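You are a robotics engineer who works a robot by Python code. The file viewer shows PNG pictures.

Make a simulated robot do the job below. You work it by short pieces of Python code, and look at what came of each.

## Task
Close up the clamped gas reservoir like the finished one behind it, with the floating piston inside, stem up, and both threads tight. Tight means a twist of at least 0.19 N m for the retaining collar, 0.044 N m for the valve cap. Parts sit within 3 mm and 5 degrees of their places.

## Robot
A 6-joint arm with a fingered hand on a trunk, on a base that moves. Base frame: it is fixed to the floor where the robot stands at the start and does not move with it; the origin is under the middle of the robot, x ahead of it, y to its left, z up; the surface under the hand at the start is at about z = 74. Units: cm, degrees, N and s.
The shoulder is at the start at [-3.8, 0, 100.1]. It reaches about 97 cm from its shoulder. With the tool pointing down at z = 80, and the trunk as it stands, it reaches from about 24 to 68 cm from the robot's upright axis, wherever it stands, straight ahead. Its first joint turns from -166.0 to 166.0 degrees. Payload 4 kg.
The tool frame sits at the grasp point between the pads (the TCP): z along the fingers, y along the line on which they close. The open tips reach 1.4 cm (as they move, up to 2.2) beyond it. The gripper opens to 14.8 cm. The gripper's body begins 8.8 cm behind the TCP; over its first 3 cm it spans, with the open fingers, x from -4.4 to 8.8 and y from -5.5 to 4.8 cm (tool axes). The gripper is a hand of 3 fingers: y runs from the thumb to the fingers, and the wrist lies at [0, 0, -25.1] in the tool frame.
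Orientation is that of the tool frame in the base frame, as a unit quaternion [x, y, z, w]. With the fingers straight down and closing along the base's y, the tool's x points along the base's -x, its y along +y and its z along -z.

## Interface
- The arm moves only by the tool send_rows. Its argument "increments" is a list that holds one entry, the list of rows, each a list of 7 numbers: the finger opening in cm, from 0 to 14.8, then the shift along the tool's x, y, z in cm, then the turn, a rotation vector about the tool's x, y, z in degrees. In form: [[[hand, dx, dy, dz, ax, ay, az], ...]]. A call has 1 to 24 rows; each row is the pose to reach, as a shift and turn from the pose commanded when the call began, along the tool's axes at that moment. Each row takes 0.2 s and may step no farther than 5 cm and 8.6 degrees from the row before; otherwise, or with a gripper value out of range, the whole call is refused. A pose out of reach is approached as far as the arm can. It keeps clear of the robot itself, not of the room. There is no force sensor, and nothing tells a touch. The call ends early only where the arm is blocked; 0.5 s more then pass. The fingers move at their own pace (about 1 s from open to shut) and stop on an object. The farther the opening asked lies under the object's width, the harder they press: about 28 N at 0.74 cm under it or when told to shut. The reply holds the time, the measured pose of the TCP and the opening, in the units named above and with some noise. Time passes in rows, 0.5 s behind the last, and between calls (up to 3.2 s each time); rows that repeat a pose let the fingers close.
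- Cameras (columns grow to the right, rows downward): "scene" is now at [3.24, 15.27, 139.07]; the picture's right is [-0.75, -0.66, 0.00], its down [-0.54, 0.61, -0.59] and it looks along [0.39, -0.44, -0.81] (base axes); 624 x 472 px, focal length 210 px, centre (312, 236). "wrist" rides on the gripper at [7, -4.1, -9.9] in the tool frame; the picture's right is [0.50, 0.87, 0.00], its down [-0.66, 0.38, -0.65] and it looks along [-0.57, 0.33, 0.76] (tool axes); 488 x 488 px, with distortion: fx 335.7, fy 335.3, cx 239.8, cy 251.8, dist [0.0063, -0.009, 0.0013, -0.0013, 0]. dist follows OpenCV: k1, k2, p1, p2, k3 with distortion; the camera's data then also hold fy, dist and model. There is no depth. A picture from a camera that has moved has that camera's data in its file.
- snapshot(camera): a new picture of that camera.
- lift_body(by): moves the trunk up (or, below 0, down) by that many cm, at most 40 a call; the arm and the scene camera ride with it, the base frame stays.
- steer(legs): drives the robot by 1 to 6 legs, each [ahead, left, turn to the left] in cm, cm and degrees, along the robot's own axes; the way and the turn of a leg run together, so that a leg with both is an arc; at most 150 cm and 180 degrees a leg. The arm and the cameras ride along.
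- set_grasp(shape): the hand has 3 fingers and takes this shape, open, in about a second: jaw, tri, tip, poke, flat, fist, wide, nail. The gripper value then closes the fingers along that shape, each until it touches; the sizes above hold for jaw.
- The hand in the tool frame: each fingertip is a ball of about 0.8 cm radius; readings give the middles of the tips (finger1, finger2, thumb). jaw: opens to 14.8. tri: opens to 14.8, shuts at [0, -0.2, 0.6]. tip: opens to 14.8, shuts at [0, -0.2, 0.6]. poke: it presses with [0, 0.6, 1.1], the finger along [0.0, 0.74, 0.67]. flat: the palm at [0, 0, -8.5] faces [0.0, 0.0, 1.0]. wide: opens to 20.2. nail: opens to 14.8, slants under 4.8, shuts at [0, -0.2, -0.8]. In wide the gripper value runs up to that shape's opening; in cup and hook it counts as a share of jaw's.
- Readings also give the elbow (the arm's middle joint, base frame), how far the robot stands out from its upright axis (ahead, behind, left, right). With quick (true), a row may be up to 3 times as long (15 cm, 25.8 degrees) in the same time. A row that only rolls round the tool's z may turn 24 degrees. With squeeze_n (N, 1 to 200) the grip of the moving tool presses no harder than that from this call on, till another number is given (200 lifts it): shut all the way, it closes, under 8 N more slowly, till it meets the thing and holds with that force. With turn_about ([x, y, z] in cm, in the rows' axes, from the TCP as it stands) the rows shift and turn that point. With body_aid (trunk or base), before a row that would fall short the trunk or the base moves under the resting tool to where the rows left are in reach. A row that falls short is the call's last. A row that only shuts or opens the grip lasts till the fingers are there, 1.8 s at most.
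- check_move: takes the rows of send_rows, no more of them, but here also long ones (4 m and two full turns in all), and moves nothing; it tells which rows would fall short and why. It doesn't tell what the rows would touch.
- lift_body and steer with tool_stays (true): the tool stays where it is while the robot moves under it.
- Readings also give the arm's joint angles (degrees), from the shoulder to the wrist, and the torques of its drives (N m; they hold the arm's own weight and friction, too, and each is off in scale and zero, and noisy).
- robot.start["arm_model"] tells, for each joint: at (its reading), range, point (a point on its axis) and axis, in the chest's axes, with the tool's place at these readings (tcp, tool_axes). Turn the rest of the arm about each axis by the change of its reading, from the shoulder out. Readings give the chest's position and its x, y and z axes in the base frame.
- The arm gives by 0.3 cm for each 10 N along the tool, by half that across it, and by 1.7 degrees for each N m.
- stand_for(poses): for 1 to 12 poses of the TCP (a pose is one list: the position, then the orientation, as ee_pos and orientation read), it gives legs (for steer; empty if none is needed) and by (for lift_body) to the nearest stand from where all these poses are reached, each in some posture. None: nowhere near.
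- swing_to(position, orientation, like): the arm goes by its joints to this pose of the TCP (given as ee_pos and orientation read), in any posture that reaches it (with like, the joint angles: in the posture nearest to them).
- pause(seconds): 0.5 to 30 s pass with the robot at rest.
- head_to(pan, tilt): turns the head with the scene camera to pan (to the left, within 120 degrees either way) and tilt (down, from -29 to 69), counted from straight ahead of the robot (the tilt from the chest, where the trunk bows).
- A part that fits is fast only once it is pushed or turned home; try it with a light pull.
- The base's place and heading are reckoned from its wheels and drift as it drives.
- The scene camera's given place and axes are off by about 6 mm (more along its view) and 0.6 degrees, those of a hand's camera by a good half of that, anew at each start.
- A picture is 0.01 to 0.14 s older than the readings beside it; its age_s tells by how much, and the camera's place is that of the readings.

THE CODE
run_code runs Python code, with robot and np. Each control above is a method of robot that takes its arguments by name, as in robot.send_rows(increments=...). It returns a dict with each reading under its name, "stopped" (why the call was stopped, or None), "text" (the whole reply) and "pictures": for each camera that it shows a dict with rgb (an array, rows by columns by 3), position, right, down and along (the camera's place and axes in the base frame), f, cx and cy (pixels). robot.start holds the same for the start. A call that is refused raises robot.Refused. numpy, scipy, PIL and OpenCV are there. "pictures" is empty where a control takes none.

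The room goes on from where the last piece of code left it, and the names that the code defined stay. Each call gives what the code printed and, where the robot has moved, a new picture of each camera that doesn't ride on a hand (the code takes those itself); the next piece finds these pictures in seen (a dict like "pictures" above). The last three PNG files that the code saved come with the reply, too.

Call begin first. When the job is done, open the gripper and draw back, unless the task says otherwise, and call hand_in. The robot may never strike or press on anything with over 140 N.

Request:
begin()

```text
The code runs in /workdir/runs/start0.
time: 0.0
ee_pos: [40.5, -4.65, 109.61]
orientation: [0.0, 1.0, 0.001, 0.0]
grip_width: 14.8
shape: jaw
fingertips: [[7.04, 4.05, 0.59], [-7.1, 4.1, 0.64], [-0.05, -8.18, 0.59]]
joint angles: [7.2, -1.9, 0.0, 89.8, 1.4, 80.8, -97.3]
joint torques: [-0.91, -17.84, 0.23, -5.86, -0.08, 0.06, -0.09]
elbow: [5.87, -0.65, 136.28]
trunk travel left (down, up): [-15.0, 16.7]
robot x, y, heading: [0.02, -0.0, 0.1]
stands out: [48.8, 31.6, 34.8, 26.0]
chest position: [-6.65, -0.0, 100.68]
chest axes: [[0.9806, 0.0, -0.196], [0.0, 1.0, 0.0], [0.196, 0.0, 0.9806]]
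head pan, tilt: [-48.6, 54.2]
at 0 s; pictures: scene
```

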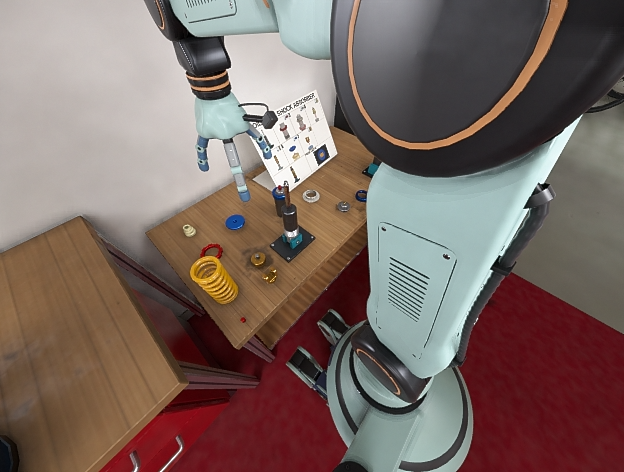

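```python
from PIL import Image
import cv2, json
print(robot.start.keys())
print(robot.start['arm_model'])
r=robot.snapshot(camera='wrist')
print(r['text'])
p=r['pictures']['wrist']
print({k:v for k,v in p.items() if k!='rgb'})
Image.fromarray(p['rgb']).resize((976,976),Image.LANCZOS).save('w.png')
s=robot.start['pictures']['scene']
print({k:v for k,v in s.items() if k!='rgb'})
Image.fromarray(s['rgb'][70:360,130:400]).resize((1080,1160),Image.LANCZOS).save('s.png')
```

```text
dict_keys(['stopped', 'text', 'time', 'ee_pos', 'orientation', 'grip_width', 'shape', 'fingertips', 'joint angles', 'joint torques', 'elbow', 'trunk travel left (down, up)', 'robot x, y, heading', 'stands out', 'chest position', 'chest axes', 'head pan, tilt', 'pictures', 'arm_model'])
{'at': [7.25, -1.86, 0.0, 89.81, 1.43, 80.82, -97.33], 'range': [[-164.0, 164.0], [-84.0, 118.0], [0.0, 0.0], [2.0, 147.0], [-164.0, 164.0], [-115.0, 115.0], [-172.0, 172.0]], 'point': [[3.0, 0.0, -16.75], [3.0, 0.0, 0.0], [2.64, 0.05, 11.23], [5.57, -0.33, 37.54], [16.39, -1.7, 41.74], [39.69, -4.66, 42.58], [41.07, -4.67, 35.72]], 'axis': [[0.0, 0.0, -1.0], [0.1261, 0.992, 0.0], [0.0, 0.0, 0.0], [0.1261, 0.992, 0.0], [0.9914, -0.126, 0.0358], [0.1252, 0.9918, 0.025], [0.1962, 0.0, -0.9806]], 'slides': [False, False, False, False, False, False, False], 'tcp': [44.61, -4.67, 18.0], 'tool_axes': [[-0.9806, 0.0, -0.1962], [0.0, 1.0, 0.0], [0.1962, 0.0, -0.9806]]}
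taken
{'position': array([ 33.57,  -8.71, 119.47]), 'right': array([-5.00e-01,  8.66e-01,  3.00e-04]), 'down': array([0.6553, 0.3781, 0.6538]), 'along': array([ 0.5661,  0.3271, -0.7566]), 'f': 335.7, 'cx': 239.8, 'cy': 251.8, 'fy': 335.3, 'dist': array([ 0.0063, -0.009 ,  0.0013, -0.0013,  0.    ]), 'model': 'radial', 'age_s': 0.119}
{'position': array([  3.24,  15.27, 139.07]), 'right': array([-0.7503, -0.6611,  0.    ]), 'down': array([-0.5361,  0.6083, -0.5853]), 'along': array([ 0.387 , -0.4391, -0.8108]), 'f': 209.6, 'cx': 312.0, 'cy': 236.0, 'age_s': 0.126}
at 0 s; pictures: w.png, s.png
```

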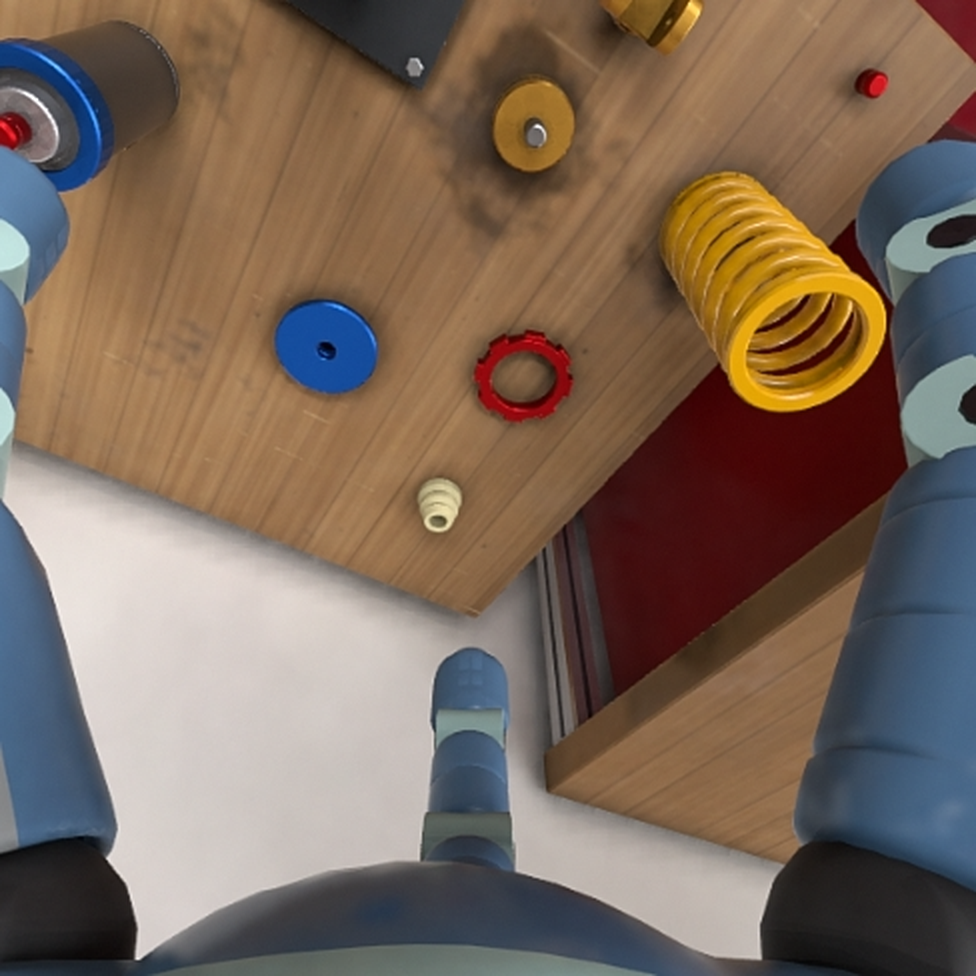

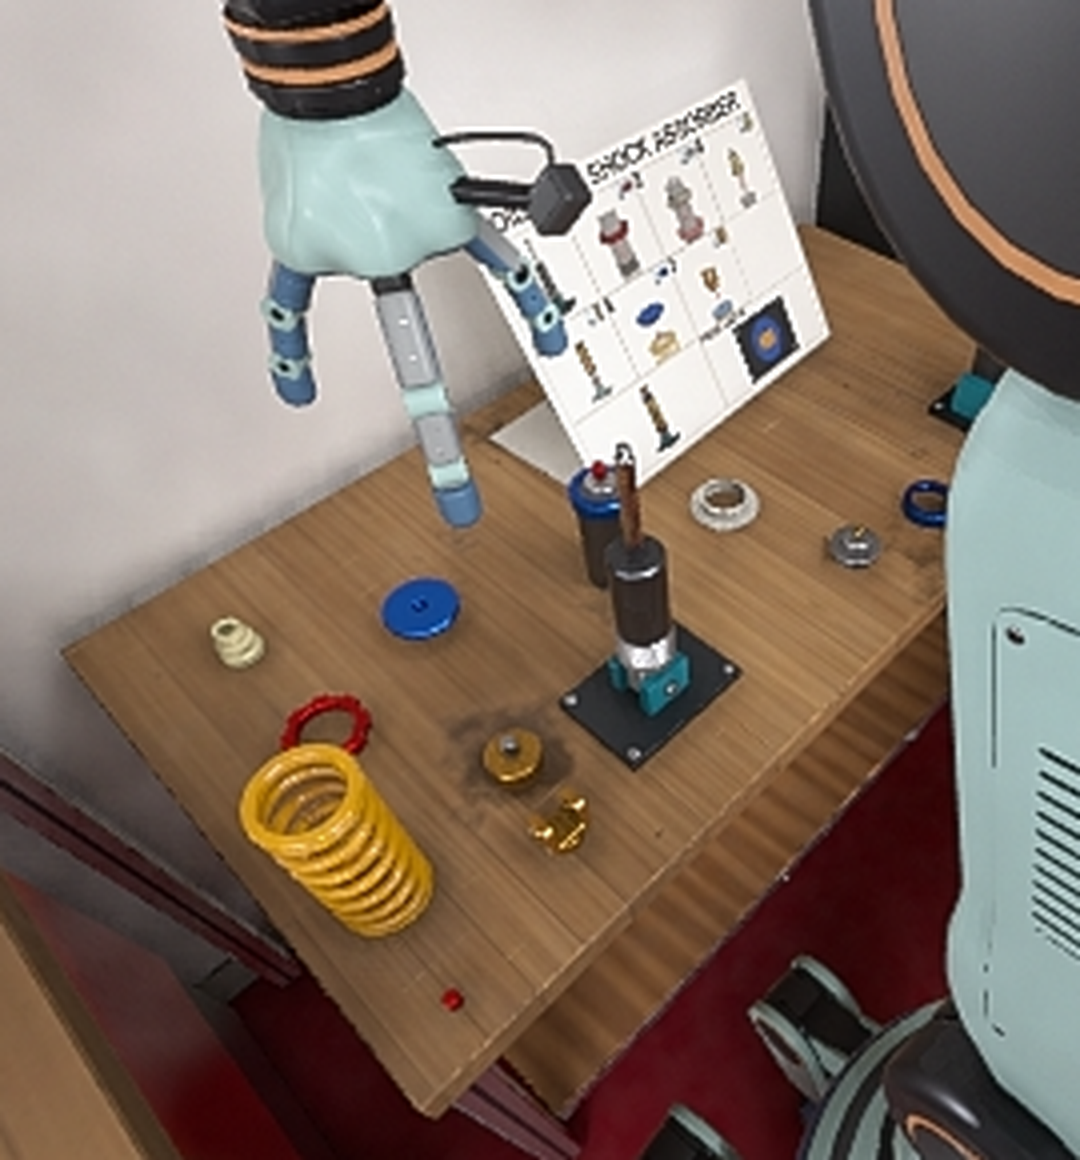

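```python
from scipy.spatial.transform import Rotation as Rot
import time
def ray(p,u,v):
    if 'dist' in p:
        K=np.array([[p['f'],0,p['cx']],[0,p['fy'],p['cy']],[0,0,1]])
        x,y=cv2.undistortPoints(np.array([[[u,v]]],float),K,np.array(p['dist'],float))[0,0]
    else:
        x=(u-p['cx'])/p['f']; y=(v-p['cy'])/p['f']
    d=np.array(p['along'])+x*np.array(p['right'])+y*np.array(p['down'])
    return np.array(p['position'],float), d/np.linalg.norm(d)
def onz(p,u,v,z):
    o,d=ray(p,u,v); return o+d*(z-o[2])/d[2]
def proj(p,P):
    P=np.atleast_2d(np.array(P,float))-np.array(p['position'])
    c=np.stack([P@np.array(p['right']),P@np.array(p['down']),P@np.array(p['along'])],1)
    if 'dist' in p:
        K=np.array([[p['f'],0,p['cx']],[0,p['fy'],p['cy']],[0,0,1]])
        return cv2.projectPoints(c,np.zeros(3),np.zeros(3),K,np.array(p['dist'],float))[0][:,0]
    return np.stack([p['cx']+p['f']*c[:,0]/c[:,2],p['cy']+p['f']*c[:,1]/c[:,2]],1)
def tri(obs):
    A=np.zeros((3,3));b=np.zeros(3)
    for p,u,v in obs:
        o,d=ray(p,u,v);M=np.eye(3)-np.outer(d,d);A+=M;b+=M@o
    X=np.linalg.solve(A,b)
    return X,[np.round(proj(p,X)[0]-[u,v],1).tolist() for p,u,v in obs]
np.set_printoptions(precision=2,suppress=True,linewidth=150)
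for n,(u,v) in dict(redcap=(452,1000),piston=(512,760),fin=(605,580),shock=(650,700),valve=(853,548),bluering=(930,505),clamp=(975,410),silver=(725,510),cornerFL=(435,1115),cornerBL=(62,655),cornerBR=(805,225),spring=(380,890)).items():
    print(n,onz(s,130+u/4,70+v/4,74))
for n,(u,v) in dict(redcap=(872,84),piston=(534,125),fin=(120,75),bluedisk=(326,346)).items():
    print(n,onz(p,u/2,v/2,74))
r=robot.head_to(pan=-70,tilt=54)
print(r['text'])
```

```text
redcap [29.33 16.66 74.  ]
piston [41.71  0.51 74.  ]
fin [ 50.89 -19.6   74.  ]
shock [ 37.01 -12.09  74.  ]
valve [ 34.38 -40.17  74.  ]
bluering [ 31.87 -51.1   74.  ]
clamp [ 36.97 -68.77  74.  ]
silver [ 48.41 -35.48  74.  ]
cornerFL [24.1  22.16 74.  ]
cornerBL [83.21 21.7  74.  ]
cornerBR [ 80.5  -90.31  74.  ]
spring [40.45 15.22 74.  ]
redcap [28.13 14.58 74.  ]
piston [39.82 -1.28 74.  ]
fin [ 49.59 -23.34  74.  ]
bluedisk [59.86 -6.69 74.  ]
time: 1.2
ee_pos: [40.5, -4.65, 109.61]
orientation: [0.0, 1.0, 0.001, 0.0]
grip_width: 14.8
shape: jaw
fingertips: [[7.04, 4.05, 0.59], [-7.1, 4.1, 0.64], [-0.05, -8.18, 0.59]]
joint angles: [7.2, -1.9, 0.0, 89.8, 1.4, 80.8, -97.3]
joint torques: [-0.95, -18.04, 0.93, -6.0, -0.07, 0.04, -0.08]
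elbow: [5.87, -0.65, 136.28]
trunk travel left (down, up): [-15.0, 16.7]
robot x, y, heading: [0.02, -0.0, 0.1]
stands out: [48.8, 31.6, 32.3, 26.0]
chest position: [-6.65, -0.0, 100.68]
chest axes: [[0.9806, 0.0, -0.196], [0.0, 1.0, 0.0], [0.196, 0.0, 0.9806]]
head pan, tilt: [-70.0, 54.0]
at 1 s; pictures: scene
```

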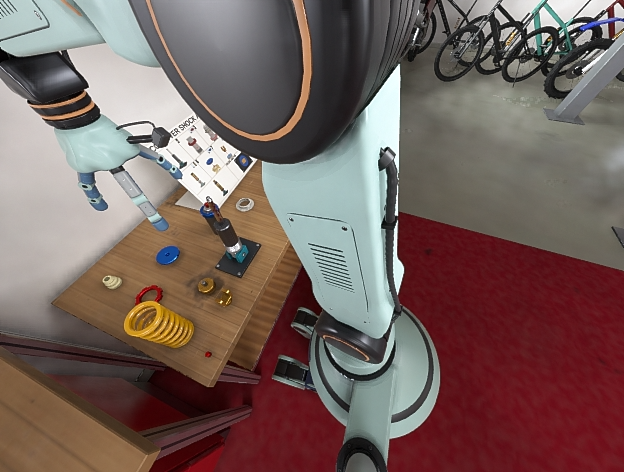

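```python
class S: pass
st=S()
st.p=np.array([40.5,-4.65,109.61]); st.R=Rot.from_quat([0,1,0,0]); st.g=14.8; st.last=None
def upd(r):
    st.last=r; st.mp=np.array(r['ee_pos'],float); st.mR=Rot.from_quat(r['orientation'])
def resync(r):
    upd(r); st.p=st.mp.copy(); st.R=st.mR
def brief(r):
    e=(st.R.inv()*st.mR).as_rotvec(degrees=True)
    print('t',r['time'],'pos',r['ee_pos'],'err',st.mp-st.p,'rerr',e,'grip',r['grip_width'],'stopped',r['stopped'])
def send(poses,verbose=True,**kw):
    # poses: list of (g,p,R) absolute; sent in chunks
    r=None
    for i in range(0,len(poses),24):
        ch=poses[i:i+24]; rows=[]
        for g,P,R in ch:
            d=st.R.inv().apply(np.array(P)-st.p); a=(st.R.inv()*R).as_rotvec(degrees=True)
            rows.append([float(g)]+[float(x) for x in d]+[float(x) for x in a])
        r=robot.send_rows(increments=[rows],**kw)
        upd(r)
        st.g=ch[-1][0]; st.p=np.array(ch[-1][1],float); st.R=ch[-1][2]
        if r['stopped'] or 'short' in r['text']:
            print('!!',r['text']); resync(r); return r
    if verbose: brief(r)
    return r
def path(P,R,g,step=3.0,astep=6.0,p0=None,R0=None):
    p0=st.p if p0 is None else p0; R0=st.R if R0 is None else R0
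    P=np.array(P,float); rv=(R0.inv()*R).as_rotvec()
    n=int(max(1,np.ceil(np.linalg.norm(P-p0)/step),np.ceil(np.degrees(np.linalg.norm(rv))/astep)))
    return [(g,p0+(P-p0)*k/n,R0*Rot.from_rotvec(rv*k/n)) for k in range(1,n+1)]
def go(P=None,R=None,g=None,step=3.0,astep=6.0,hold=0,**kw):
    P=st.p if P is None else P; R=st.R if R is None else R; g=st.g if g is None else g
    ps=path(P,R,g,step,astep); ps+= [ps[-1]]*hold
    return send(ps,**kw)
DOWN=Rot.from_quat([0,1,0,0])
def Rz(a): return Rot.from_euler('z',a,degrees=True)
def down(yaw): return Rz(yaw)*DOWN
pics={}
def snap(name,cam='wrist',scale=2,save=True):
    r=robot.snapshot(camera=cam); p=r['pictures'][cam]; pics[name]=p
    if save:
        im=Image.fromarray(p['rgb']); im.resize((im.width*scale,im.height*scale),Image.LANCZOS).save(name+'.png')
    return p
def chk(P,R,g=None):
    d=st.R.inv().apply(np.array(P)-st.p); a=(st.R.inv()*R).as_rotvec(degrees=True)
    r=robot.check_move(increments=[[[float(st.g if g is None else g)]+[float(x) for x in d]+[float(x) for x in a]]])
    print(r['text'])
robot.head_to(pan=-45,tilt=50)
go([36,-4.65,114])
r=go([33,-25,114],down(-45))
print(r['text'])
snap('a1')
r=go([28,-42,114],down(-70))
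print(r['text'])
snap('a2')
```

```text
t 3.6 pos [36.03, -4.58, 113.94] err [ 0.03  0.07 -0.06] rerr [-0.11 -0.11  0.  ] grip 14.8 stopped None
t 5.7 pos [33.18, -25.0, 114.13] err [0.18 0.   0.13] rerr [-0.27  0.24  0.18] grip 14.8 stopped None
time: 5.7
ee_pos: [33.18, -25.0, 114.13]
orientation: [0.384, 0.923, 0.003, -0.001]
grip_width: 14.8
shape: jaw
fingertips: [[7.04, 4.05, 0.59], [-7.1, 4.1, 0.64], [-0.05, -8.18, 0.59]]
joint angles: [41.5, 0.7, 0.0, 82.1, 7.8, 88.9, -85.9]
joint torques: [-0.25, -17.84, 0.91, -5.66, -0.05, 0.01, -0.07]
elbow: [6.74, -2.86, 136.0]
joints allow a turn about the tool's z of: [250.0, -80.0]
trunk travel left (down, up): [-15.0, 16.7]
robot x, y, heading: [0.02, -0.0, 0.1]
stands out: [42.1, 31.6, 35.4, 32.1]
chest position: [-6.66, -0.0, 100.68]
chest axes: [[0.9806, 0.0, -0.196], [0.0, 1.0, 0.0], [0.196, 0.0, 0.9806]]
head pan, tilt: [-45.0, 50.0]
t 7.3 pos [27.92, -42.03, 113.98] err [-0.08 -0.03 -0.02] rerr [-0.22  0.29 -0.2 ] grip 14.8 stopped None
time: 7.3
ee_pos: [27.92, -42.03, 113.98]
orientation: [0.572, 0.82, 0.003, -0.001]
grip_width: 14.8
shape: jaw
fingertips: [[7.04, 4.05, 0.59], [-7.1, 4.1, 0.64], [-0.05, -8.18, 0.59]]
joint angles: [61.0, 17.4, 0.0, 62.4, 10.2, 94.8, -80.0]
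joint torques: [1.57, -23.75, 0.6, -5.56, -0.15, 0.01, -0.12]
elbow: [9.94, -12.87, 132.6]
joints allow a turn about the tool's z of: [250.0, -90.0]
trunk travel left (down, up): [-15.0, 16.7]
robot x, y, heading: [0.02, -0.0, 0.1]
stands out: [35.4, 31.6, 35.5, 48.4]
chest position: [-6.65, 0.01, 100.68]
chest axes: [[0.9806, 0.0, -0.1961], [0.0, 1.0, -0.0001], [0.1961, 0.0001, 0.9806]]
head pan, tilt: [-45.0, 50.0]
at 7 s; pictures: scene, a1.png, a2.png
```

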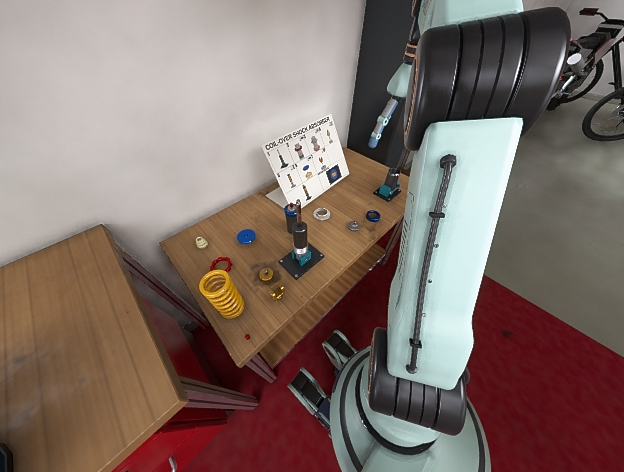

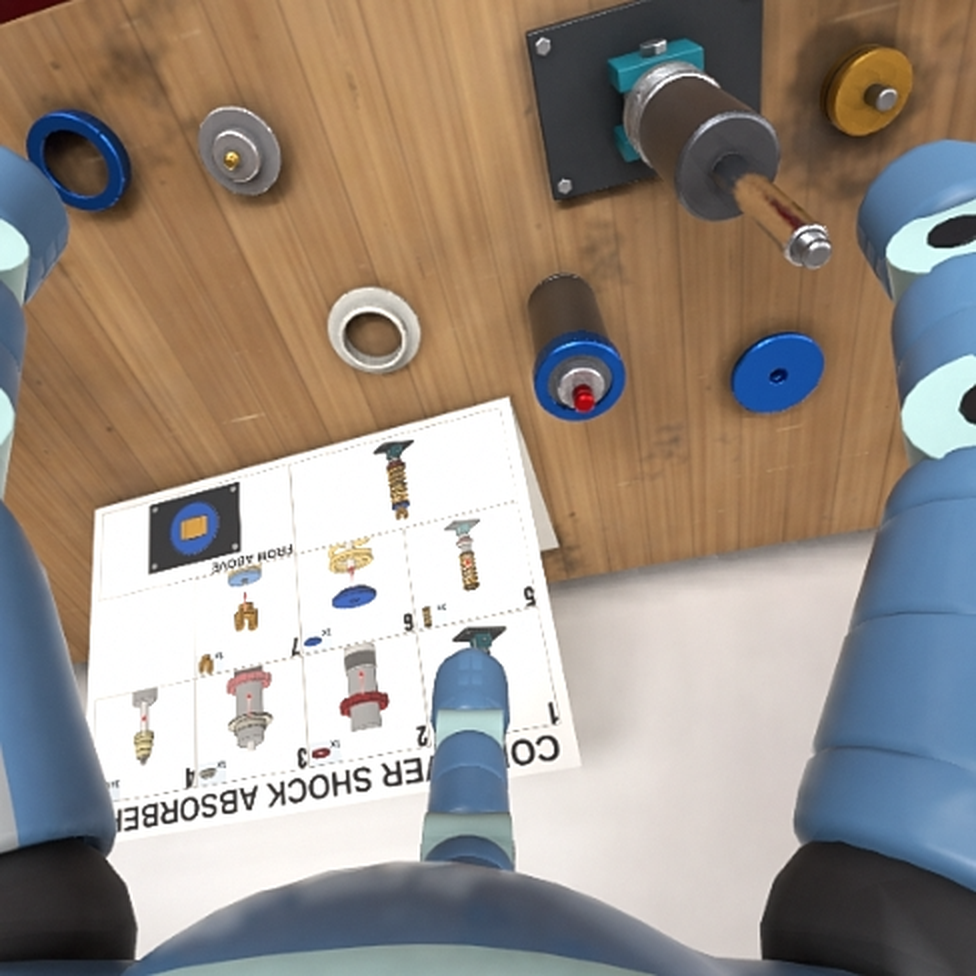

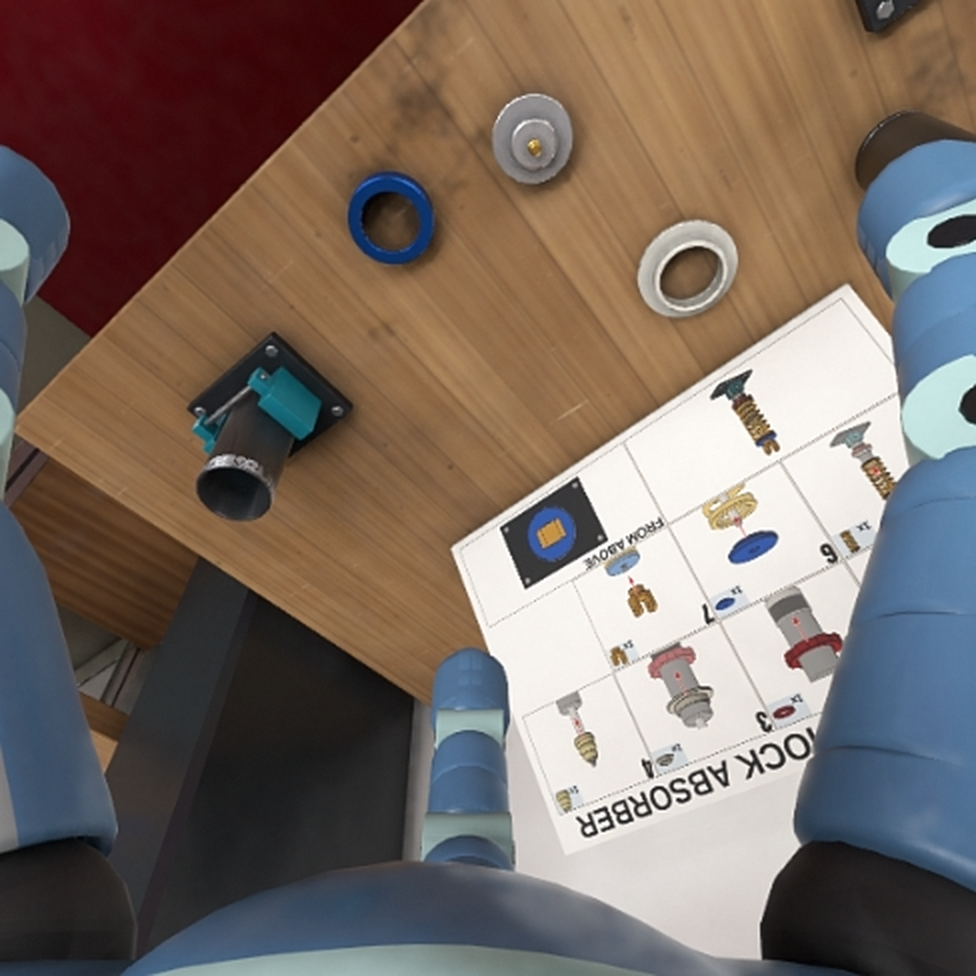

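```python
a1,a2=pics['a1'],pics['a2']; pics['a0']=p
print('valve tip',tri([(a1,232/2,160/2),(a2,535/2,149/2)]))
print('bolt',tri([(a1,565/2,186/2),(a2,884/2,10/2)]))
print('poster corner',tri([(a1,510/2,397/2),(a2,848/2,285/2)]))
print('poster corner2',tri([(a1,95/2,508/2),(a2,451/2,547/2)]))
print('collar',tri([(a1,78/2,161/2),(a2,391/2,219/2)]))
print('piston stem',tri([(a1,886/2,99/2),(p,536/2,135/2)]))
print('fin cap',tri([(a1,584/2,402/2),(p,5/2,131/2)]))
print('blue disk',tri([(a1,779/2,375/2),(p,326/2,350/2)]))
for uv in [(272,335),(353,408),(188,406),(17,428)]:
    print(onz(a2,uv[0]/2,uv[1]/2,74.3))
for z in (84,85,86,87): print(z,onz(a2,235/2,492/2,z))
def crop(p,c,h,name,out=900):
    u,v=c; M=np.array([[out/(2*h),0,-(u-h)*out/(2*h)],[0,out/(2*h),-(v-h)*out/(2*h)]])
    im=cv2.warpAffine(p['rgb'],M,(out,out),flags=cv2.INTER_CUBIC)
    if name: Image.fromarray(im).save(name+'.png')
    return im
crop(a2,(130,215),60,'c1'); crop(a1,(290,175),50,'c2');crop(a2,(230,90),70,'c3');
```

```text
valve tip (array([ 32.21, -40.75,  77.56]), [[-0.1, -0.5], [0.2, 0.5]])
bolt (array([ 39.9 , -20.6 ,  75.31]), [[0.0, -0.7], [0.2, 0.8]])
poster corner (array([ 55.83, -28.24,  74.37]), [[-0.0, -0.1], [0.1, 0.1]])
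poster corner2 (array([ 57.02, -69.73,  74.84]), [[-0.0, -0.3], [0.1, 0.2]])
collar (array([ 29.85, -51.31,  75.51]), [[-0.2, -0.8], [0.3, 0.7]])
piston stem (array([39.4 , -1.56, 78.43]), [[-0.9, 1.8], [1.5, -1.0]])
fin cap (array([ 48.91, -22.43,  88.34]), [[-0.0, 0.4], [0.4, -0.4]])
blue disk (array([58.54, -6.63, 76.43]), [[-0.2, 1.2], [0.9, -1.0]])
[ 30.28 -65.29  74.3 ]
[ 39.18 -65.39  74.3 ]
[ 29.91 -76.11  74.3 ]
[ 21.59 -89.54  74.3 ]
84 [ 35.17 -72.36  84.  ]
85 [ 34.83 -71.47  85.  ]
86 [ 34.49 -70.58  86.  ]
87 [ 34.15 -69.69  87.  ]
at 7 s; pictures: c1.png, c2.png, c3.png
```

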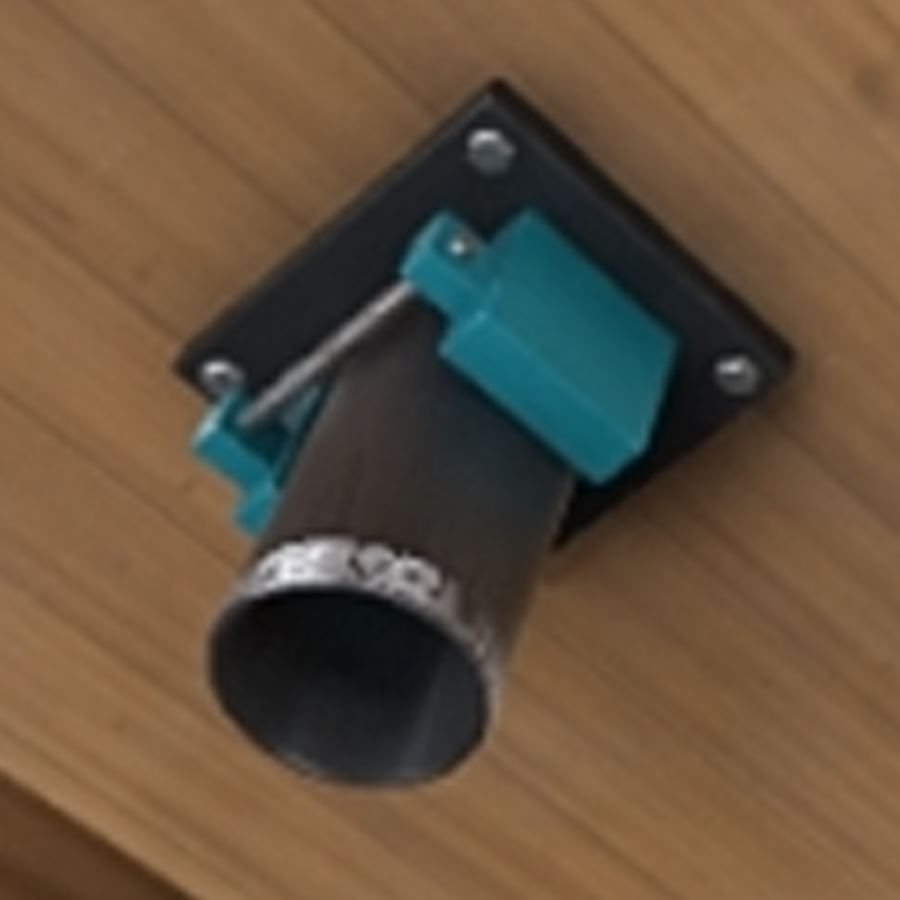

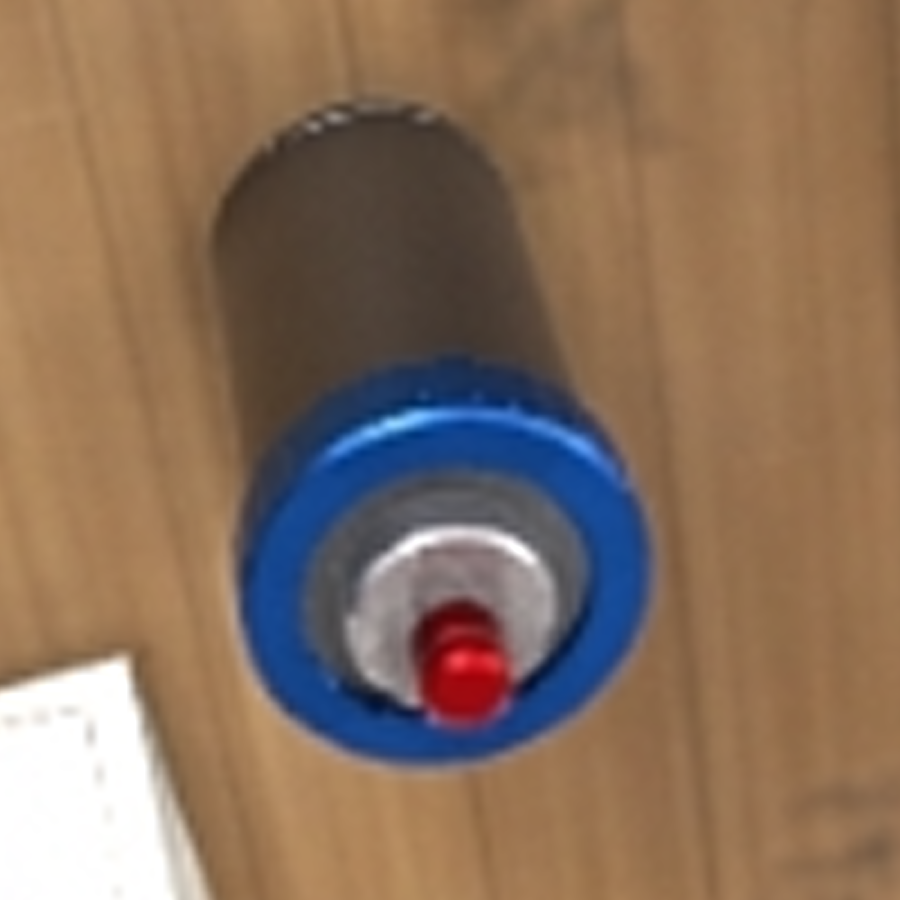

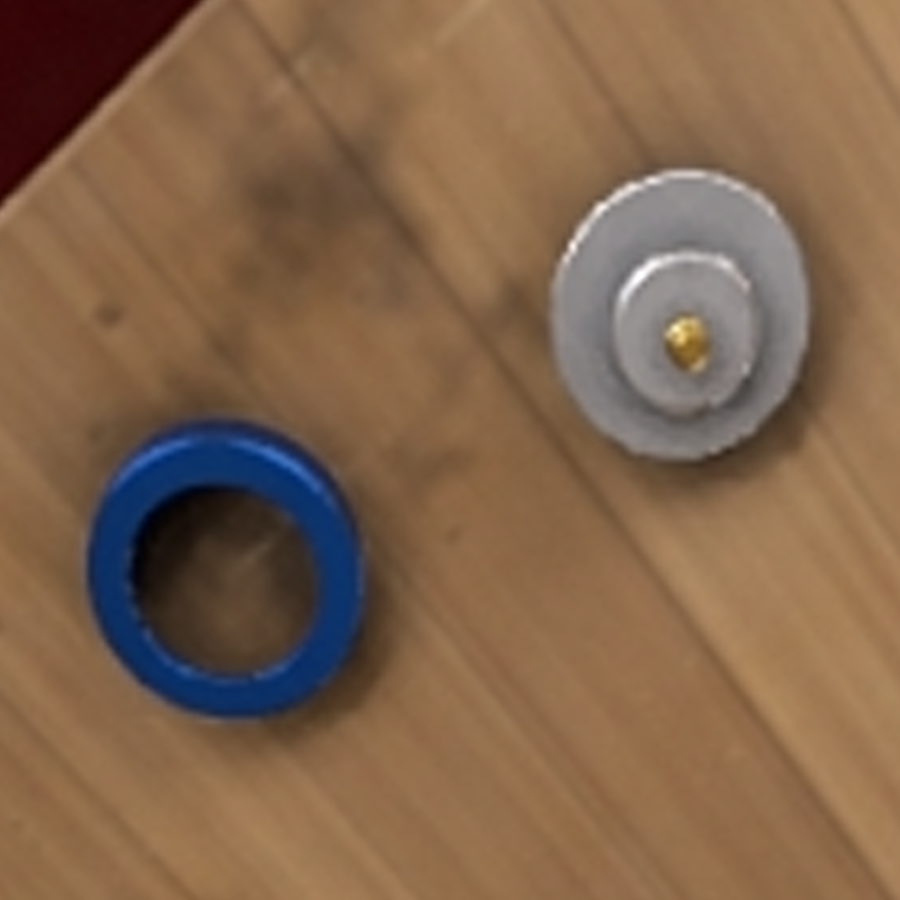

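```python
sc=seen['scene']
for uv in [(297,375),(330,336),(270,381),(243,367),(385,265)]:
    print(uv,onz(sc,*uv,0),onz(sc,*uv,10))
crop(sc,(330,320),110,'c1')
q=lambda R:[float(x) for x in R.as_quat()]
poses=[[34.5,-70.6,88]+q(down(-60)),[34.5,-70.6,100]+q(down(-60)),[28,14.6,75]+q(down(0)),[39.4,-1.5,78]+q(down(0))]
print(robot.stand_for(poses=poses)['text'])
```

```text
(297, 375) [21.06  9.96  0.  ] [19.83 10.35 10.  ]
(330, 336) [ 21.58 -18.24   0.  ] [ 20.31 -15.84  10.  ]
(270, 381) [29.52 22.33  0.  ] [27.69 21.83 10.  ]
(243, 367) [45.68 29.15  0.  ] [42.69 28.16 10.  ]
(385, 265) [ 25.7  -87.08   0.  ] [ 24.14 -79.75  10.  ]
legs: None
by: None
at 7 s; pictures: scene, c1.png
```

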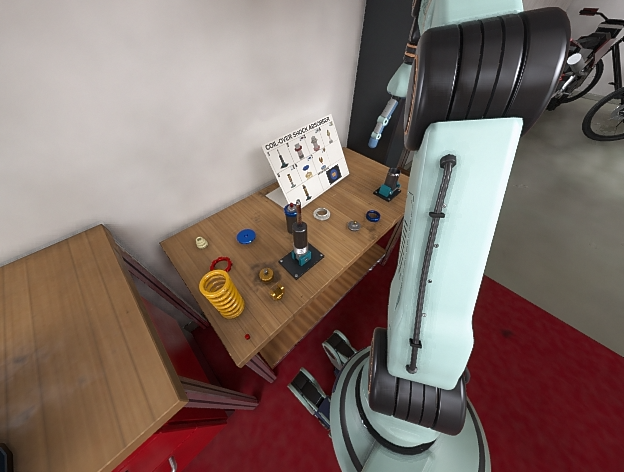

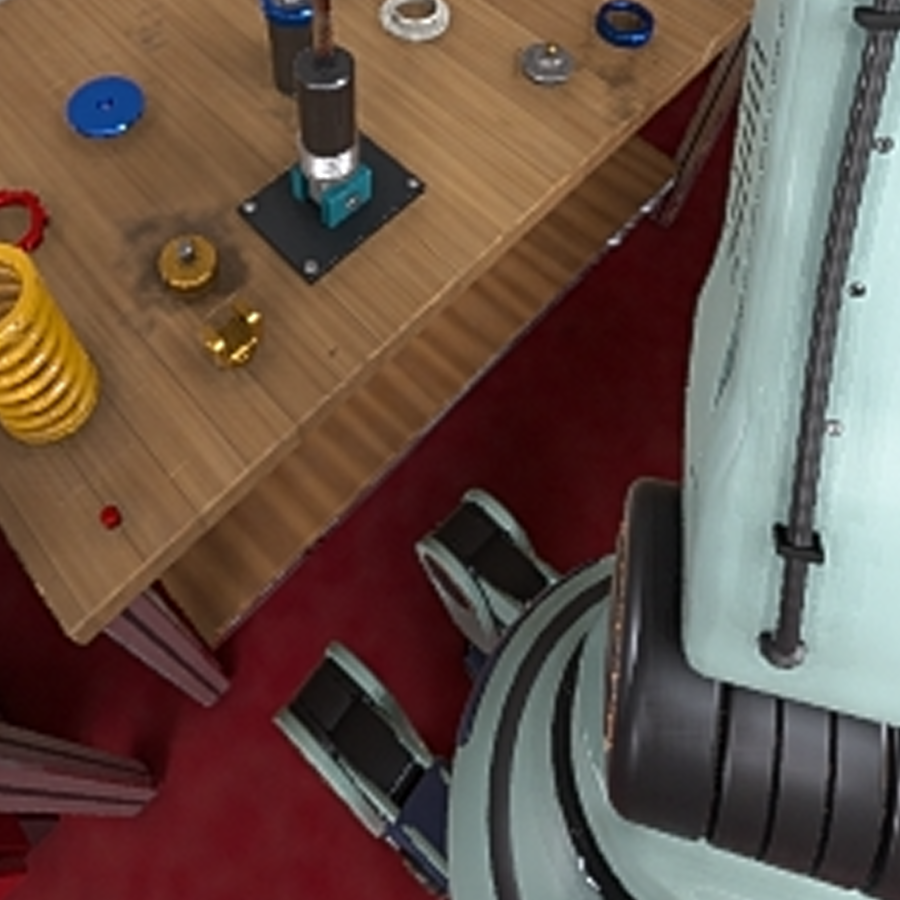

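```python
r=go([33,-15,114],down(-45))
r=robot.steer(legs=[[0,-30,0]]); resync(r); print(r['text'])
for P,y in [([34.5,-70.6,88],-60),([34.5,-70.6,100],-60),([28,14.6,75],0),([28,14.6,75],60),([39.4,-1.5,78],0)]:
    print(P,y); chk(P,down(y))
```

```text
t 9.7 pos [33.03, -15.02, 113.84] err [ 0.03 -0.02 -0.16] rerr [ 0.02 -0.26 -0.08] grip 14.8 stopped None
time: 12.7
ee_pos: [33.1, -45.18, 113.76]
orientation: [0.382, 0.924, 0.0, 0.0]
grip_width: 14.8
shape: jaw
fingertips: [[7.04, 4.05, 0.59], [-7.1, 4.1, 0.64], [-0.05, -8.18, 0.59]]
joint angles: [27.8, -8.4, 0.0, 91.9, 5.3, 86.4, -72.7]
joint torques: [-0.55, -14.2, 0.85, -5.54, 0.07, 0.05, -0.1]
elbow: [2.33, -28.99, 136.94]
trunk travel left (down, up): [-15.0, 16.7]
robot x, y, heading: [0.45, -30.31, 0.1]
stands out: [42.0, 31.6, 35.3, 26.0]
chest position: [-6.75, -30.25, 100.71]
chest axes: [[0.9806, 0.0021, -0.196], [-0.0019, 1.0, 0.001], [0.196, -0.0006, 0.9806]]
head pan, tilt: [-45.0, 50.0]
[34.5, -70.6, 88] -60
every row is in reach
fingertips at the last pose, as now bent (base frame): [[34.6, -62.4, 87.5], [41.7, -74.7, 87.5], [27.5, -74.7, 87.5]]
[34.5, -70.6, 100] -60
every row is in reach
fingertips at the last pose, as now bent (base frame): [[34.6, -62.4, 99.5], [41.7, -74.7, 99.5], [27.5, -74.7, 99.5]]
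[28, 14.6, 75] 0
every row is in reach
fingertips at the last pose, as now bent (base frame): [[20.9, 18.7, 74.4], [35.1, 18.7, 74.4], [28.0, 6.4, 74.4]]
[28, 14.6, 75] 60
every row is in reach
fingertips at the last pose, as now bent (base frame): [[20.9, 10.5, 74.4], [28.0, 22.8, 74.4], [35.1, 10.5, 74.4]]
[39.4, -1.5, 78] 0
every row is in reach
fingertips at the last pose, as now bent (base frame): [[32.3, 2.6, 77.4], [46.5, 2.6, 77.5], [39.5, -9.7, 77.5]]
at 13 s; pictures: scene
```

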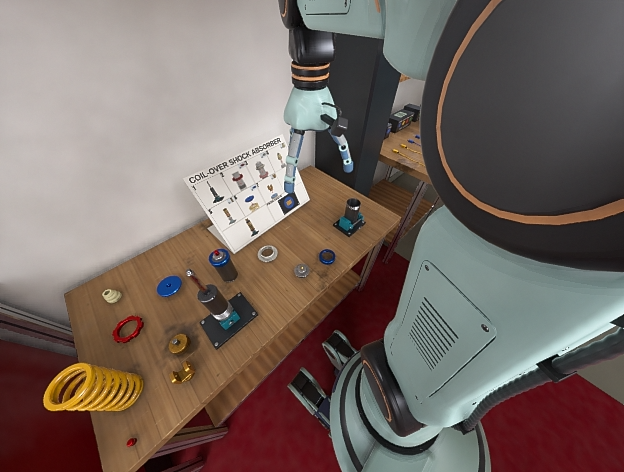

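```python
L=[]
for i in range(6):
    r=robot.snapshot(camera='wrist'); pp=r['pictures']['wrist']
    print(pp['position'],pp['along']*100, r.keys() if i==0 else '')
for i in range(6):
    r=robot.pause(seconds=0.5); print(r['ee_pos'],r['orientation'],r['joint angles'],r['joint torques'])
for shp in ['tri','tip','nail','jaw']:
    r=robot.set_grasp(shape=shp); print(shp,r['grip_width'],r['fingertips'])
    for g in (8,5,3,1.2):
        r=go(g=g,hold=1,verbose=False); print(g,r['grip_width'],r['fingertips'])
    snap('g_'+shp,save=False)
Image.fromarray(np.vstack([np.hstack([pics['g_tri']['rgb'],pics['g_tip']['rgb']]),np.hstack([pics['g_nail']['rgb'],pics['g_jaw']['rgb']])])).save('g.png')
```

```text
[ 25.34 -43.1  123.7 ] [ 63.33 -16.85 -75.54] dict_keys(['stopped', 'text', 'taken', 'pictures'])
[ 25.34 -43.1  123.7 ] [ 63.33 -16.85 -75.54] 
[ 25.34 -43.1  123.7 ] [ 63.33 -16.85 -75.54] 
[ 25.34 -43.1  123.7 ] [ 63.33 -16.85 -75.54] 
[ 25.34 -43.1  123.7 ] [ 63.33 -16.85 -75.54] 
[ 25.34 -43.1  123.7 ] [ 63.33 -16.85 -75.54] 
[33.26, -45.04, 113.84] [0.382, 0.924, -0.001, 0.0] [27.8, -8.4, 0.0, 91.9, 5.3, 86.4, -72.7] [-0.25, -13.75, 1.07, -6.04, -0.02, 0.06, -0.09]
[33.26, -45.05, 113.84] [0.382, 0.924, -0.001, 0.0] [27.8, -8.4, 0.0, 91.9, 5.3, 86.4, -72.7] [-0.4, -14.08, 0.86, -5.97, -0.05, 0.09, -0.08]
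[33.25, -45.05, 113.84] [0.382, 0.924, -0.001, 0.0] [27.8, -8.4, 0.0, 91.9, 5.3, 86.4, -72.7] [-0.41, -13.82, 0.94, -5.74, -0.06, 0.08, -0.03]
[33.26, -45.05, 113.84] [0.382, 0.924, -0.001, 0.0] [27.8, -8.4, 0.0, 91.9, 5.3, 86.4, -72.7] [-0.51, -13.94, 1.05, -5.83, -0.03, 0.09, -0.04]
[33.26, -45.05, 113.84] [0.382, 0.924, -0.001, 0.0] [27.8, -8.4, 0.0, 91.9, 5.3, 86.4, -72.7] [-0.78, -14.12, 0.99, -5.74, 0.0, 0.08, -0.1]
[33.26, -45.05, 113.84] [0.382, 0.924, -0.001, 0.0] [27.8, -8.4, 0.0, 91.9, 5.3, 86.4, -72.7] [-0.82, -14.0, 0.62, -5.77, -0.04, 0.1, -0.05]
tri 14.8 [[7.04, 4.05, 0.59], [-7.1, 4.1, 0.64], [-0.05, -8.18, 0.59]]
8 7.94 [[4.14, 2.41, 0.54], [-4.08, 2.43, 0.49], [0.01, -4.75, 0.62]]
5 4.79 [[2.79, 1.62, 0.66], [-2.79, 1.62, 0.57], [-0.01, -3.23, 0.63]]
3 2.91 [[1.93, 1.19, 0.59], [-1.88, 0.96, 0.6], [0.04, -2.27, 0.64]]
1.2 1.04 [[1.23, 0.68, 0.61], [-1.17, 0.73, 0.6], [0.05, -1.42, 0.55]]
tip 14.03 [[6.95, 3.93, 0.71], [-6.89, 3.98, 0.52], [-0.09, -8.1, 0.64]]
8 7.92 [[4.05, 2.42, 0.58], [-4.12, 2.48, 0.64], [-0.01, -4.9, 0.56]]
5 4.97 [[2.8, 1.6, 0.64], [-2.81, 1.56, 0.66], [-0.03, -3.32, 0.62]]
3 3.05 [[1.9, 1.11, 0.57], [-1.89, 1.13, 0.51], [0.04, -2.19, 0.5]]
1.2 1.02 [[1.24, 0.67, 0.62], [-1.22, 0.56, 0.56], [0.01, -1.41, 0.64]]
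nail 13.84 [[6.98, 4.07, 0.65], [-7.01, 4.0, 0.63], [-0.01, -8.09, 0.6]]
8 7.92 [[4.15, 2.3, 0.49], [-4.17, 2.43, 0.46], [0.03, -4.78, 0.59]]
5 4.66 [[2.43, 1.44, -0.93], [-2.32, 1.42, -0.84], [0.0, -3.15, -0.51]]
3 2.88 [[1.73, 1.05, -0.88], [-1.79, 1.12, -1.0], [0.02, -2.11, -0.87]]
1.2 1.16 [[1.08, 0.74, -0.82], [-1.23, 0.75, -0.86], [0.05, -1.38, -0.92]]
jaw 14.34 [[6.82, 4.05, 0.67], [-7.05, 4.08, 0.71], [-0.01, -8.08, 0.64]]
8 7.93 [[4.19, 2.34, 0.5], [-4.07, 2.39, 0.57], [-0.03, -4.76, 0.55]]
5 5.08 [[2.87, 1.64, 0.59], [-2.85, 1.63, 0.58], [0.06, -3.32, 0.58]]
3 3.05 [[1.89, 1.07, 0.64], [-1.9, 1.12, 0.55], [-0.01, -2.28, 0.51]]
1.2 1.07 [[1.25, 0.75, 0.56], [-1.02, 0.66, 0.57], [0.0, -1.39, 0.67]]
at 44 s; pictures: scene, g.png
```

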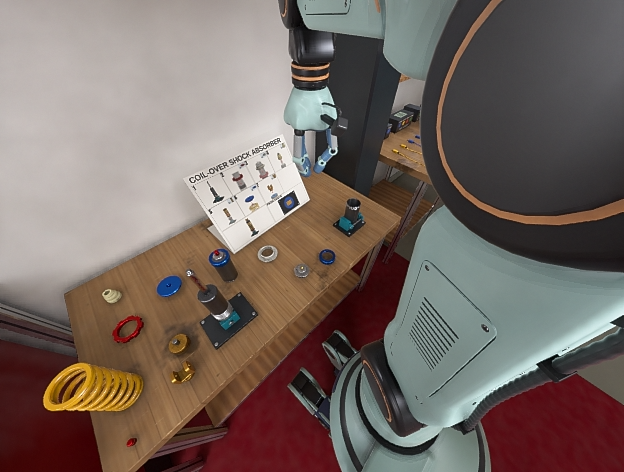

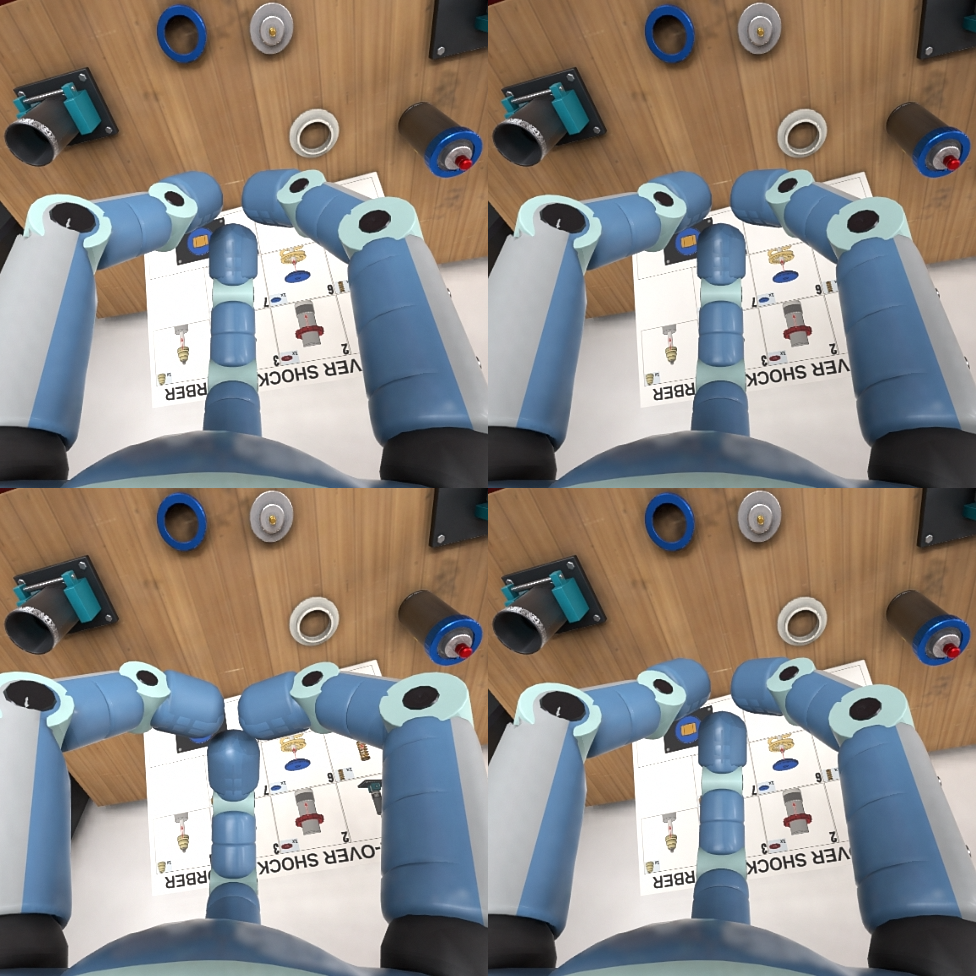

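```python
go(g=14.8,hold=1)
def settle(t=0.5):
    r=robot.pause(seconds=t); upd(r); return r
def montage(names,fn,cols=3,size=400):
    ims=[cv2.resize(pics[n]['rgb'] if isinstance(n,str) else n,(size,size),interpolation=cv2.INTER_AREA) for n in names]
    while len(ims)%cols: ims.append(np.zeros_like(ims[0]))
    Image.fromarray(np.vstack([np.hstack(ims[i:i+cols]) for i in range(0,len(ims),cols)])).save(fn+'.png')
names=[]
for i,y in enumerate([0,-55,-110,-165,-220,-275]):
    r=go([34.5,-70.6,95],down(y),astep=8)
    r=settle(); print(r['joint angles'])
    snap(f't{i}',save=False); names.append(f't{i}')
montage(names,'m',3,488)
```

```text
t 45.6 pos [33.26, -45.05, 113.84] err [0.16 0.13 0.08] rerr [ 0.11 -0.04  0.  ] grip 14.75 stopped None
t 48.3 pos [34.42, -70.57, 95.03] err [-0.08  0.03  0.03] rerr [0.   0.   0.11] grip 14.75 stopped None
[50.4, 23.2, 0.0, 82.7, 9.4, 67.1, -143.2]
t 50.5 pos [34.54, -70.44, 95.21] err [0.04 0.16 0.21] rerr [-0.36 -0.2  -0.08] grip 14.75 stopped None
[50.5, 23.1, 0.0, 82.7, 9.8, 67.1, -88.8]
t 52.7 pos [34.55, -70.46, 95.18] err [0.05 0.14 0.18] rerr [-0.19 -0.13 -0.05] grip 14.75 stopped None
[50.3, 23.1, 0.0, 82.9, 9.4, 66.8, -33.6]
t 55.0 pos [34.55, -70.45, 95.16] err [0.05 0.15 0.16] rerr [-0.11 -0.01 -0.06] grip 14.75 stopped None
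[50.4, 23.1, 0.0, 82.8, 9.5, 66.9, 21.4]
t 57.4 pos [34.57, -70.6, 95.15] err [0.07 0.   0.15] rerr [-0.11  0.04  0.24] grip 14.75 stopped None
[50.3, 23.4, 0.0, 82.3, 9.4, 67.3, 76.8]
t 59.6 pos [34.55, -70.59, 95.14] err [0.05 0.01 0.14] rerr [ 0.08 -0.08  0.11] grip 14.75 stopped None
[50.4, 23.3, 0.0, 82.4, 9.5, 67.4, 131.4]
at 60 s; pictures: scene, m.png
```

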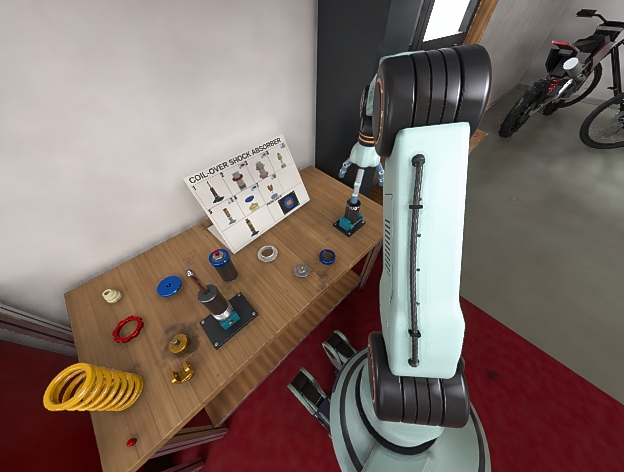

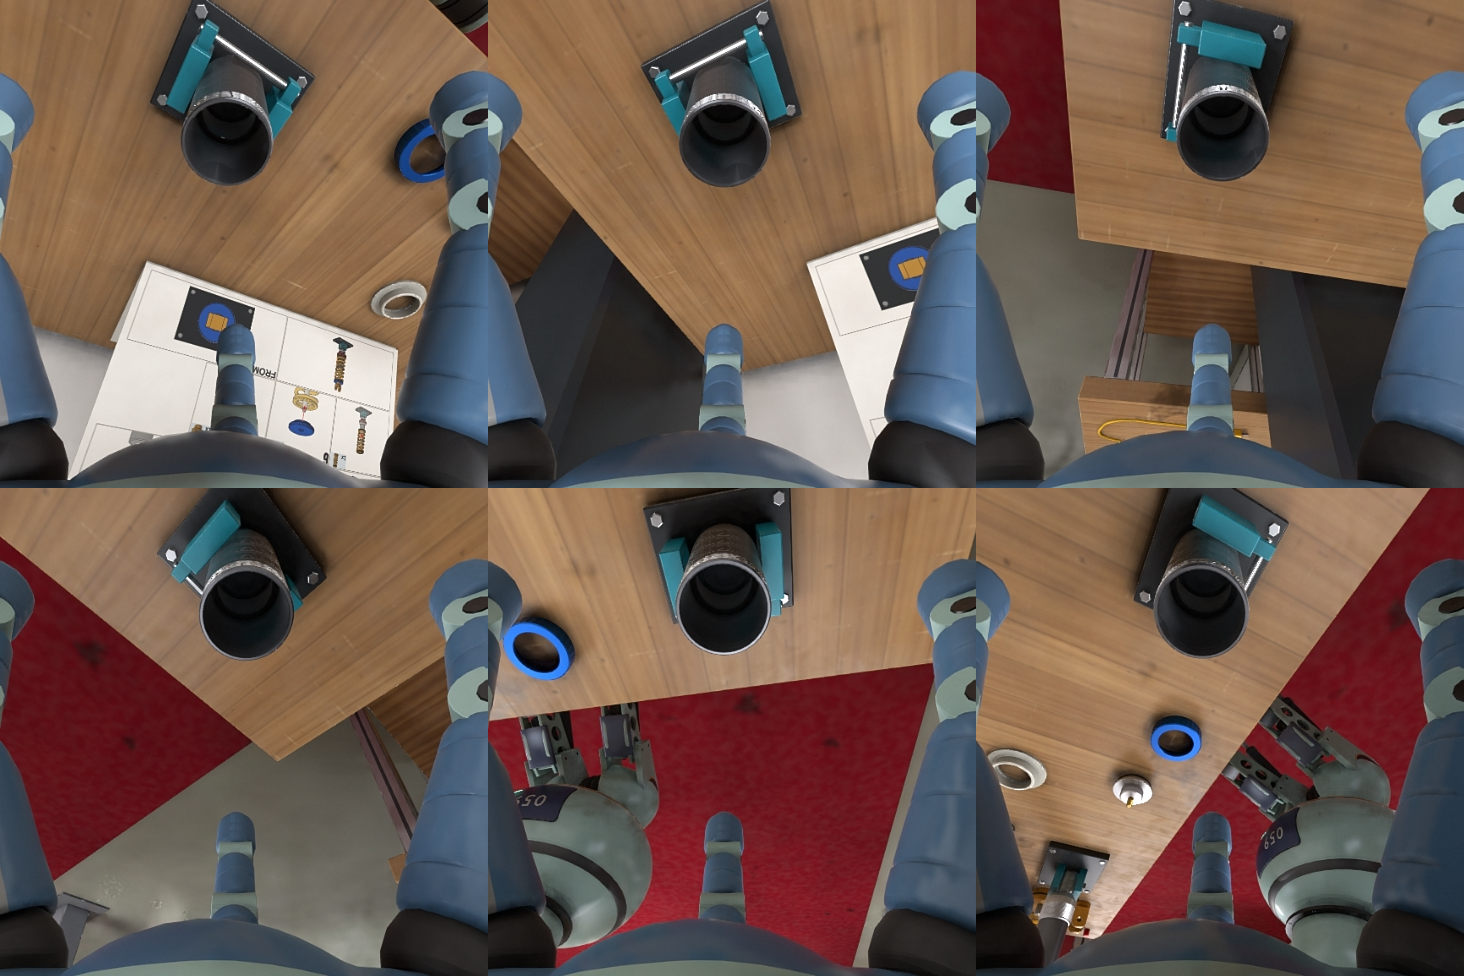

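```python
C=np.array([34.5,-70.6,0]); names=[]
def view(name,P,R,**kw):
    go(P,R,astep=8,verbose=False,**kw); settle(); snap(name,save=False); names.append(name)
for i,y in enumerate([-275,-185,-95,-5]):
    view(f'u{i}',[34.5,-70.6,88.5],down(y))
# camera over the bore
CAM=np.array([7,-4.1,-9.9])
for i,(y,z) in enumerate([(-5,92),(-120,92),(-230,97)]):
    R=down(y); o=R.apply(CAM); 
    go([st.p[0],st.p[1],max(z,st.p[2])],verbose=False)
    # tilt so that the bore is inside the picture
    ax=R.apply([0.5,0.866,0]); R2=Rot.from_rotvec(ax*np.radians(20))*R
    if R2.apply([-0.57,0.33,0.76])[2]>R.apply([-0.57,0.33,0.76])[2]: R2=Rot.from_rotvec(-ax*np.radians(20))*R
    o=R2.apply(CAM)
    view(f'v{i}',[34.5-o[0],-70.6-o[1],z+2],R2)
for i,(P,y) in enumerate([([34,-58,100],-230),([34,-58,100],-140),([34,-58,100],-50),([32,-48,95],-50),([32,-48,95],10)]):
    view(f'w{i}',P,down(y))
montage(names,'m',4,400)
```

```text
at 95 s; pictures: scene, m.png
```

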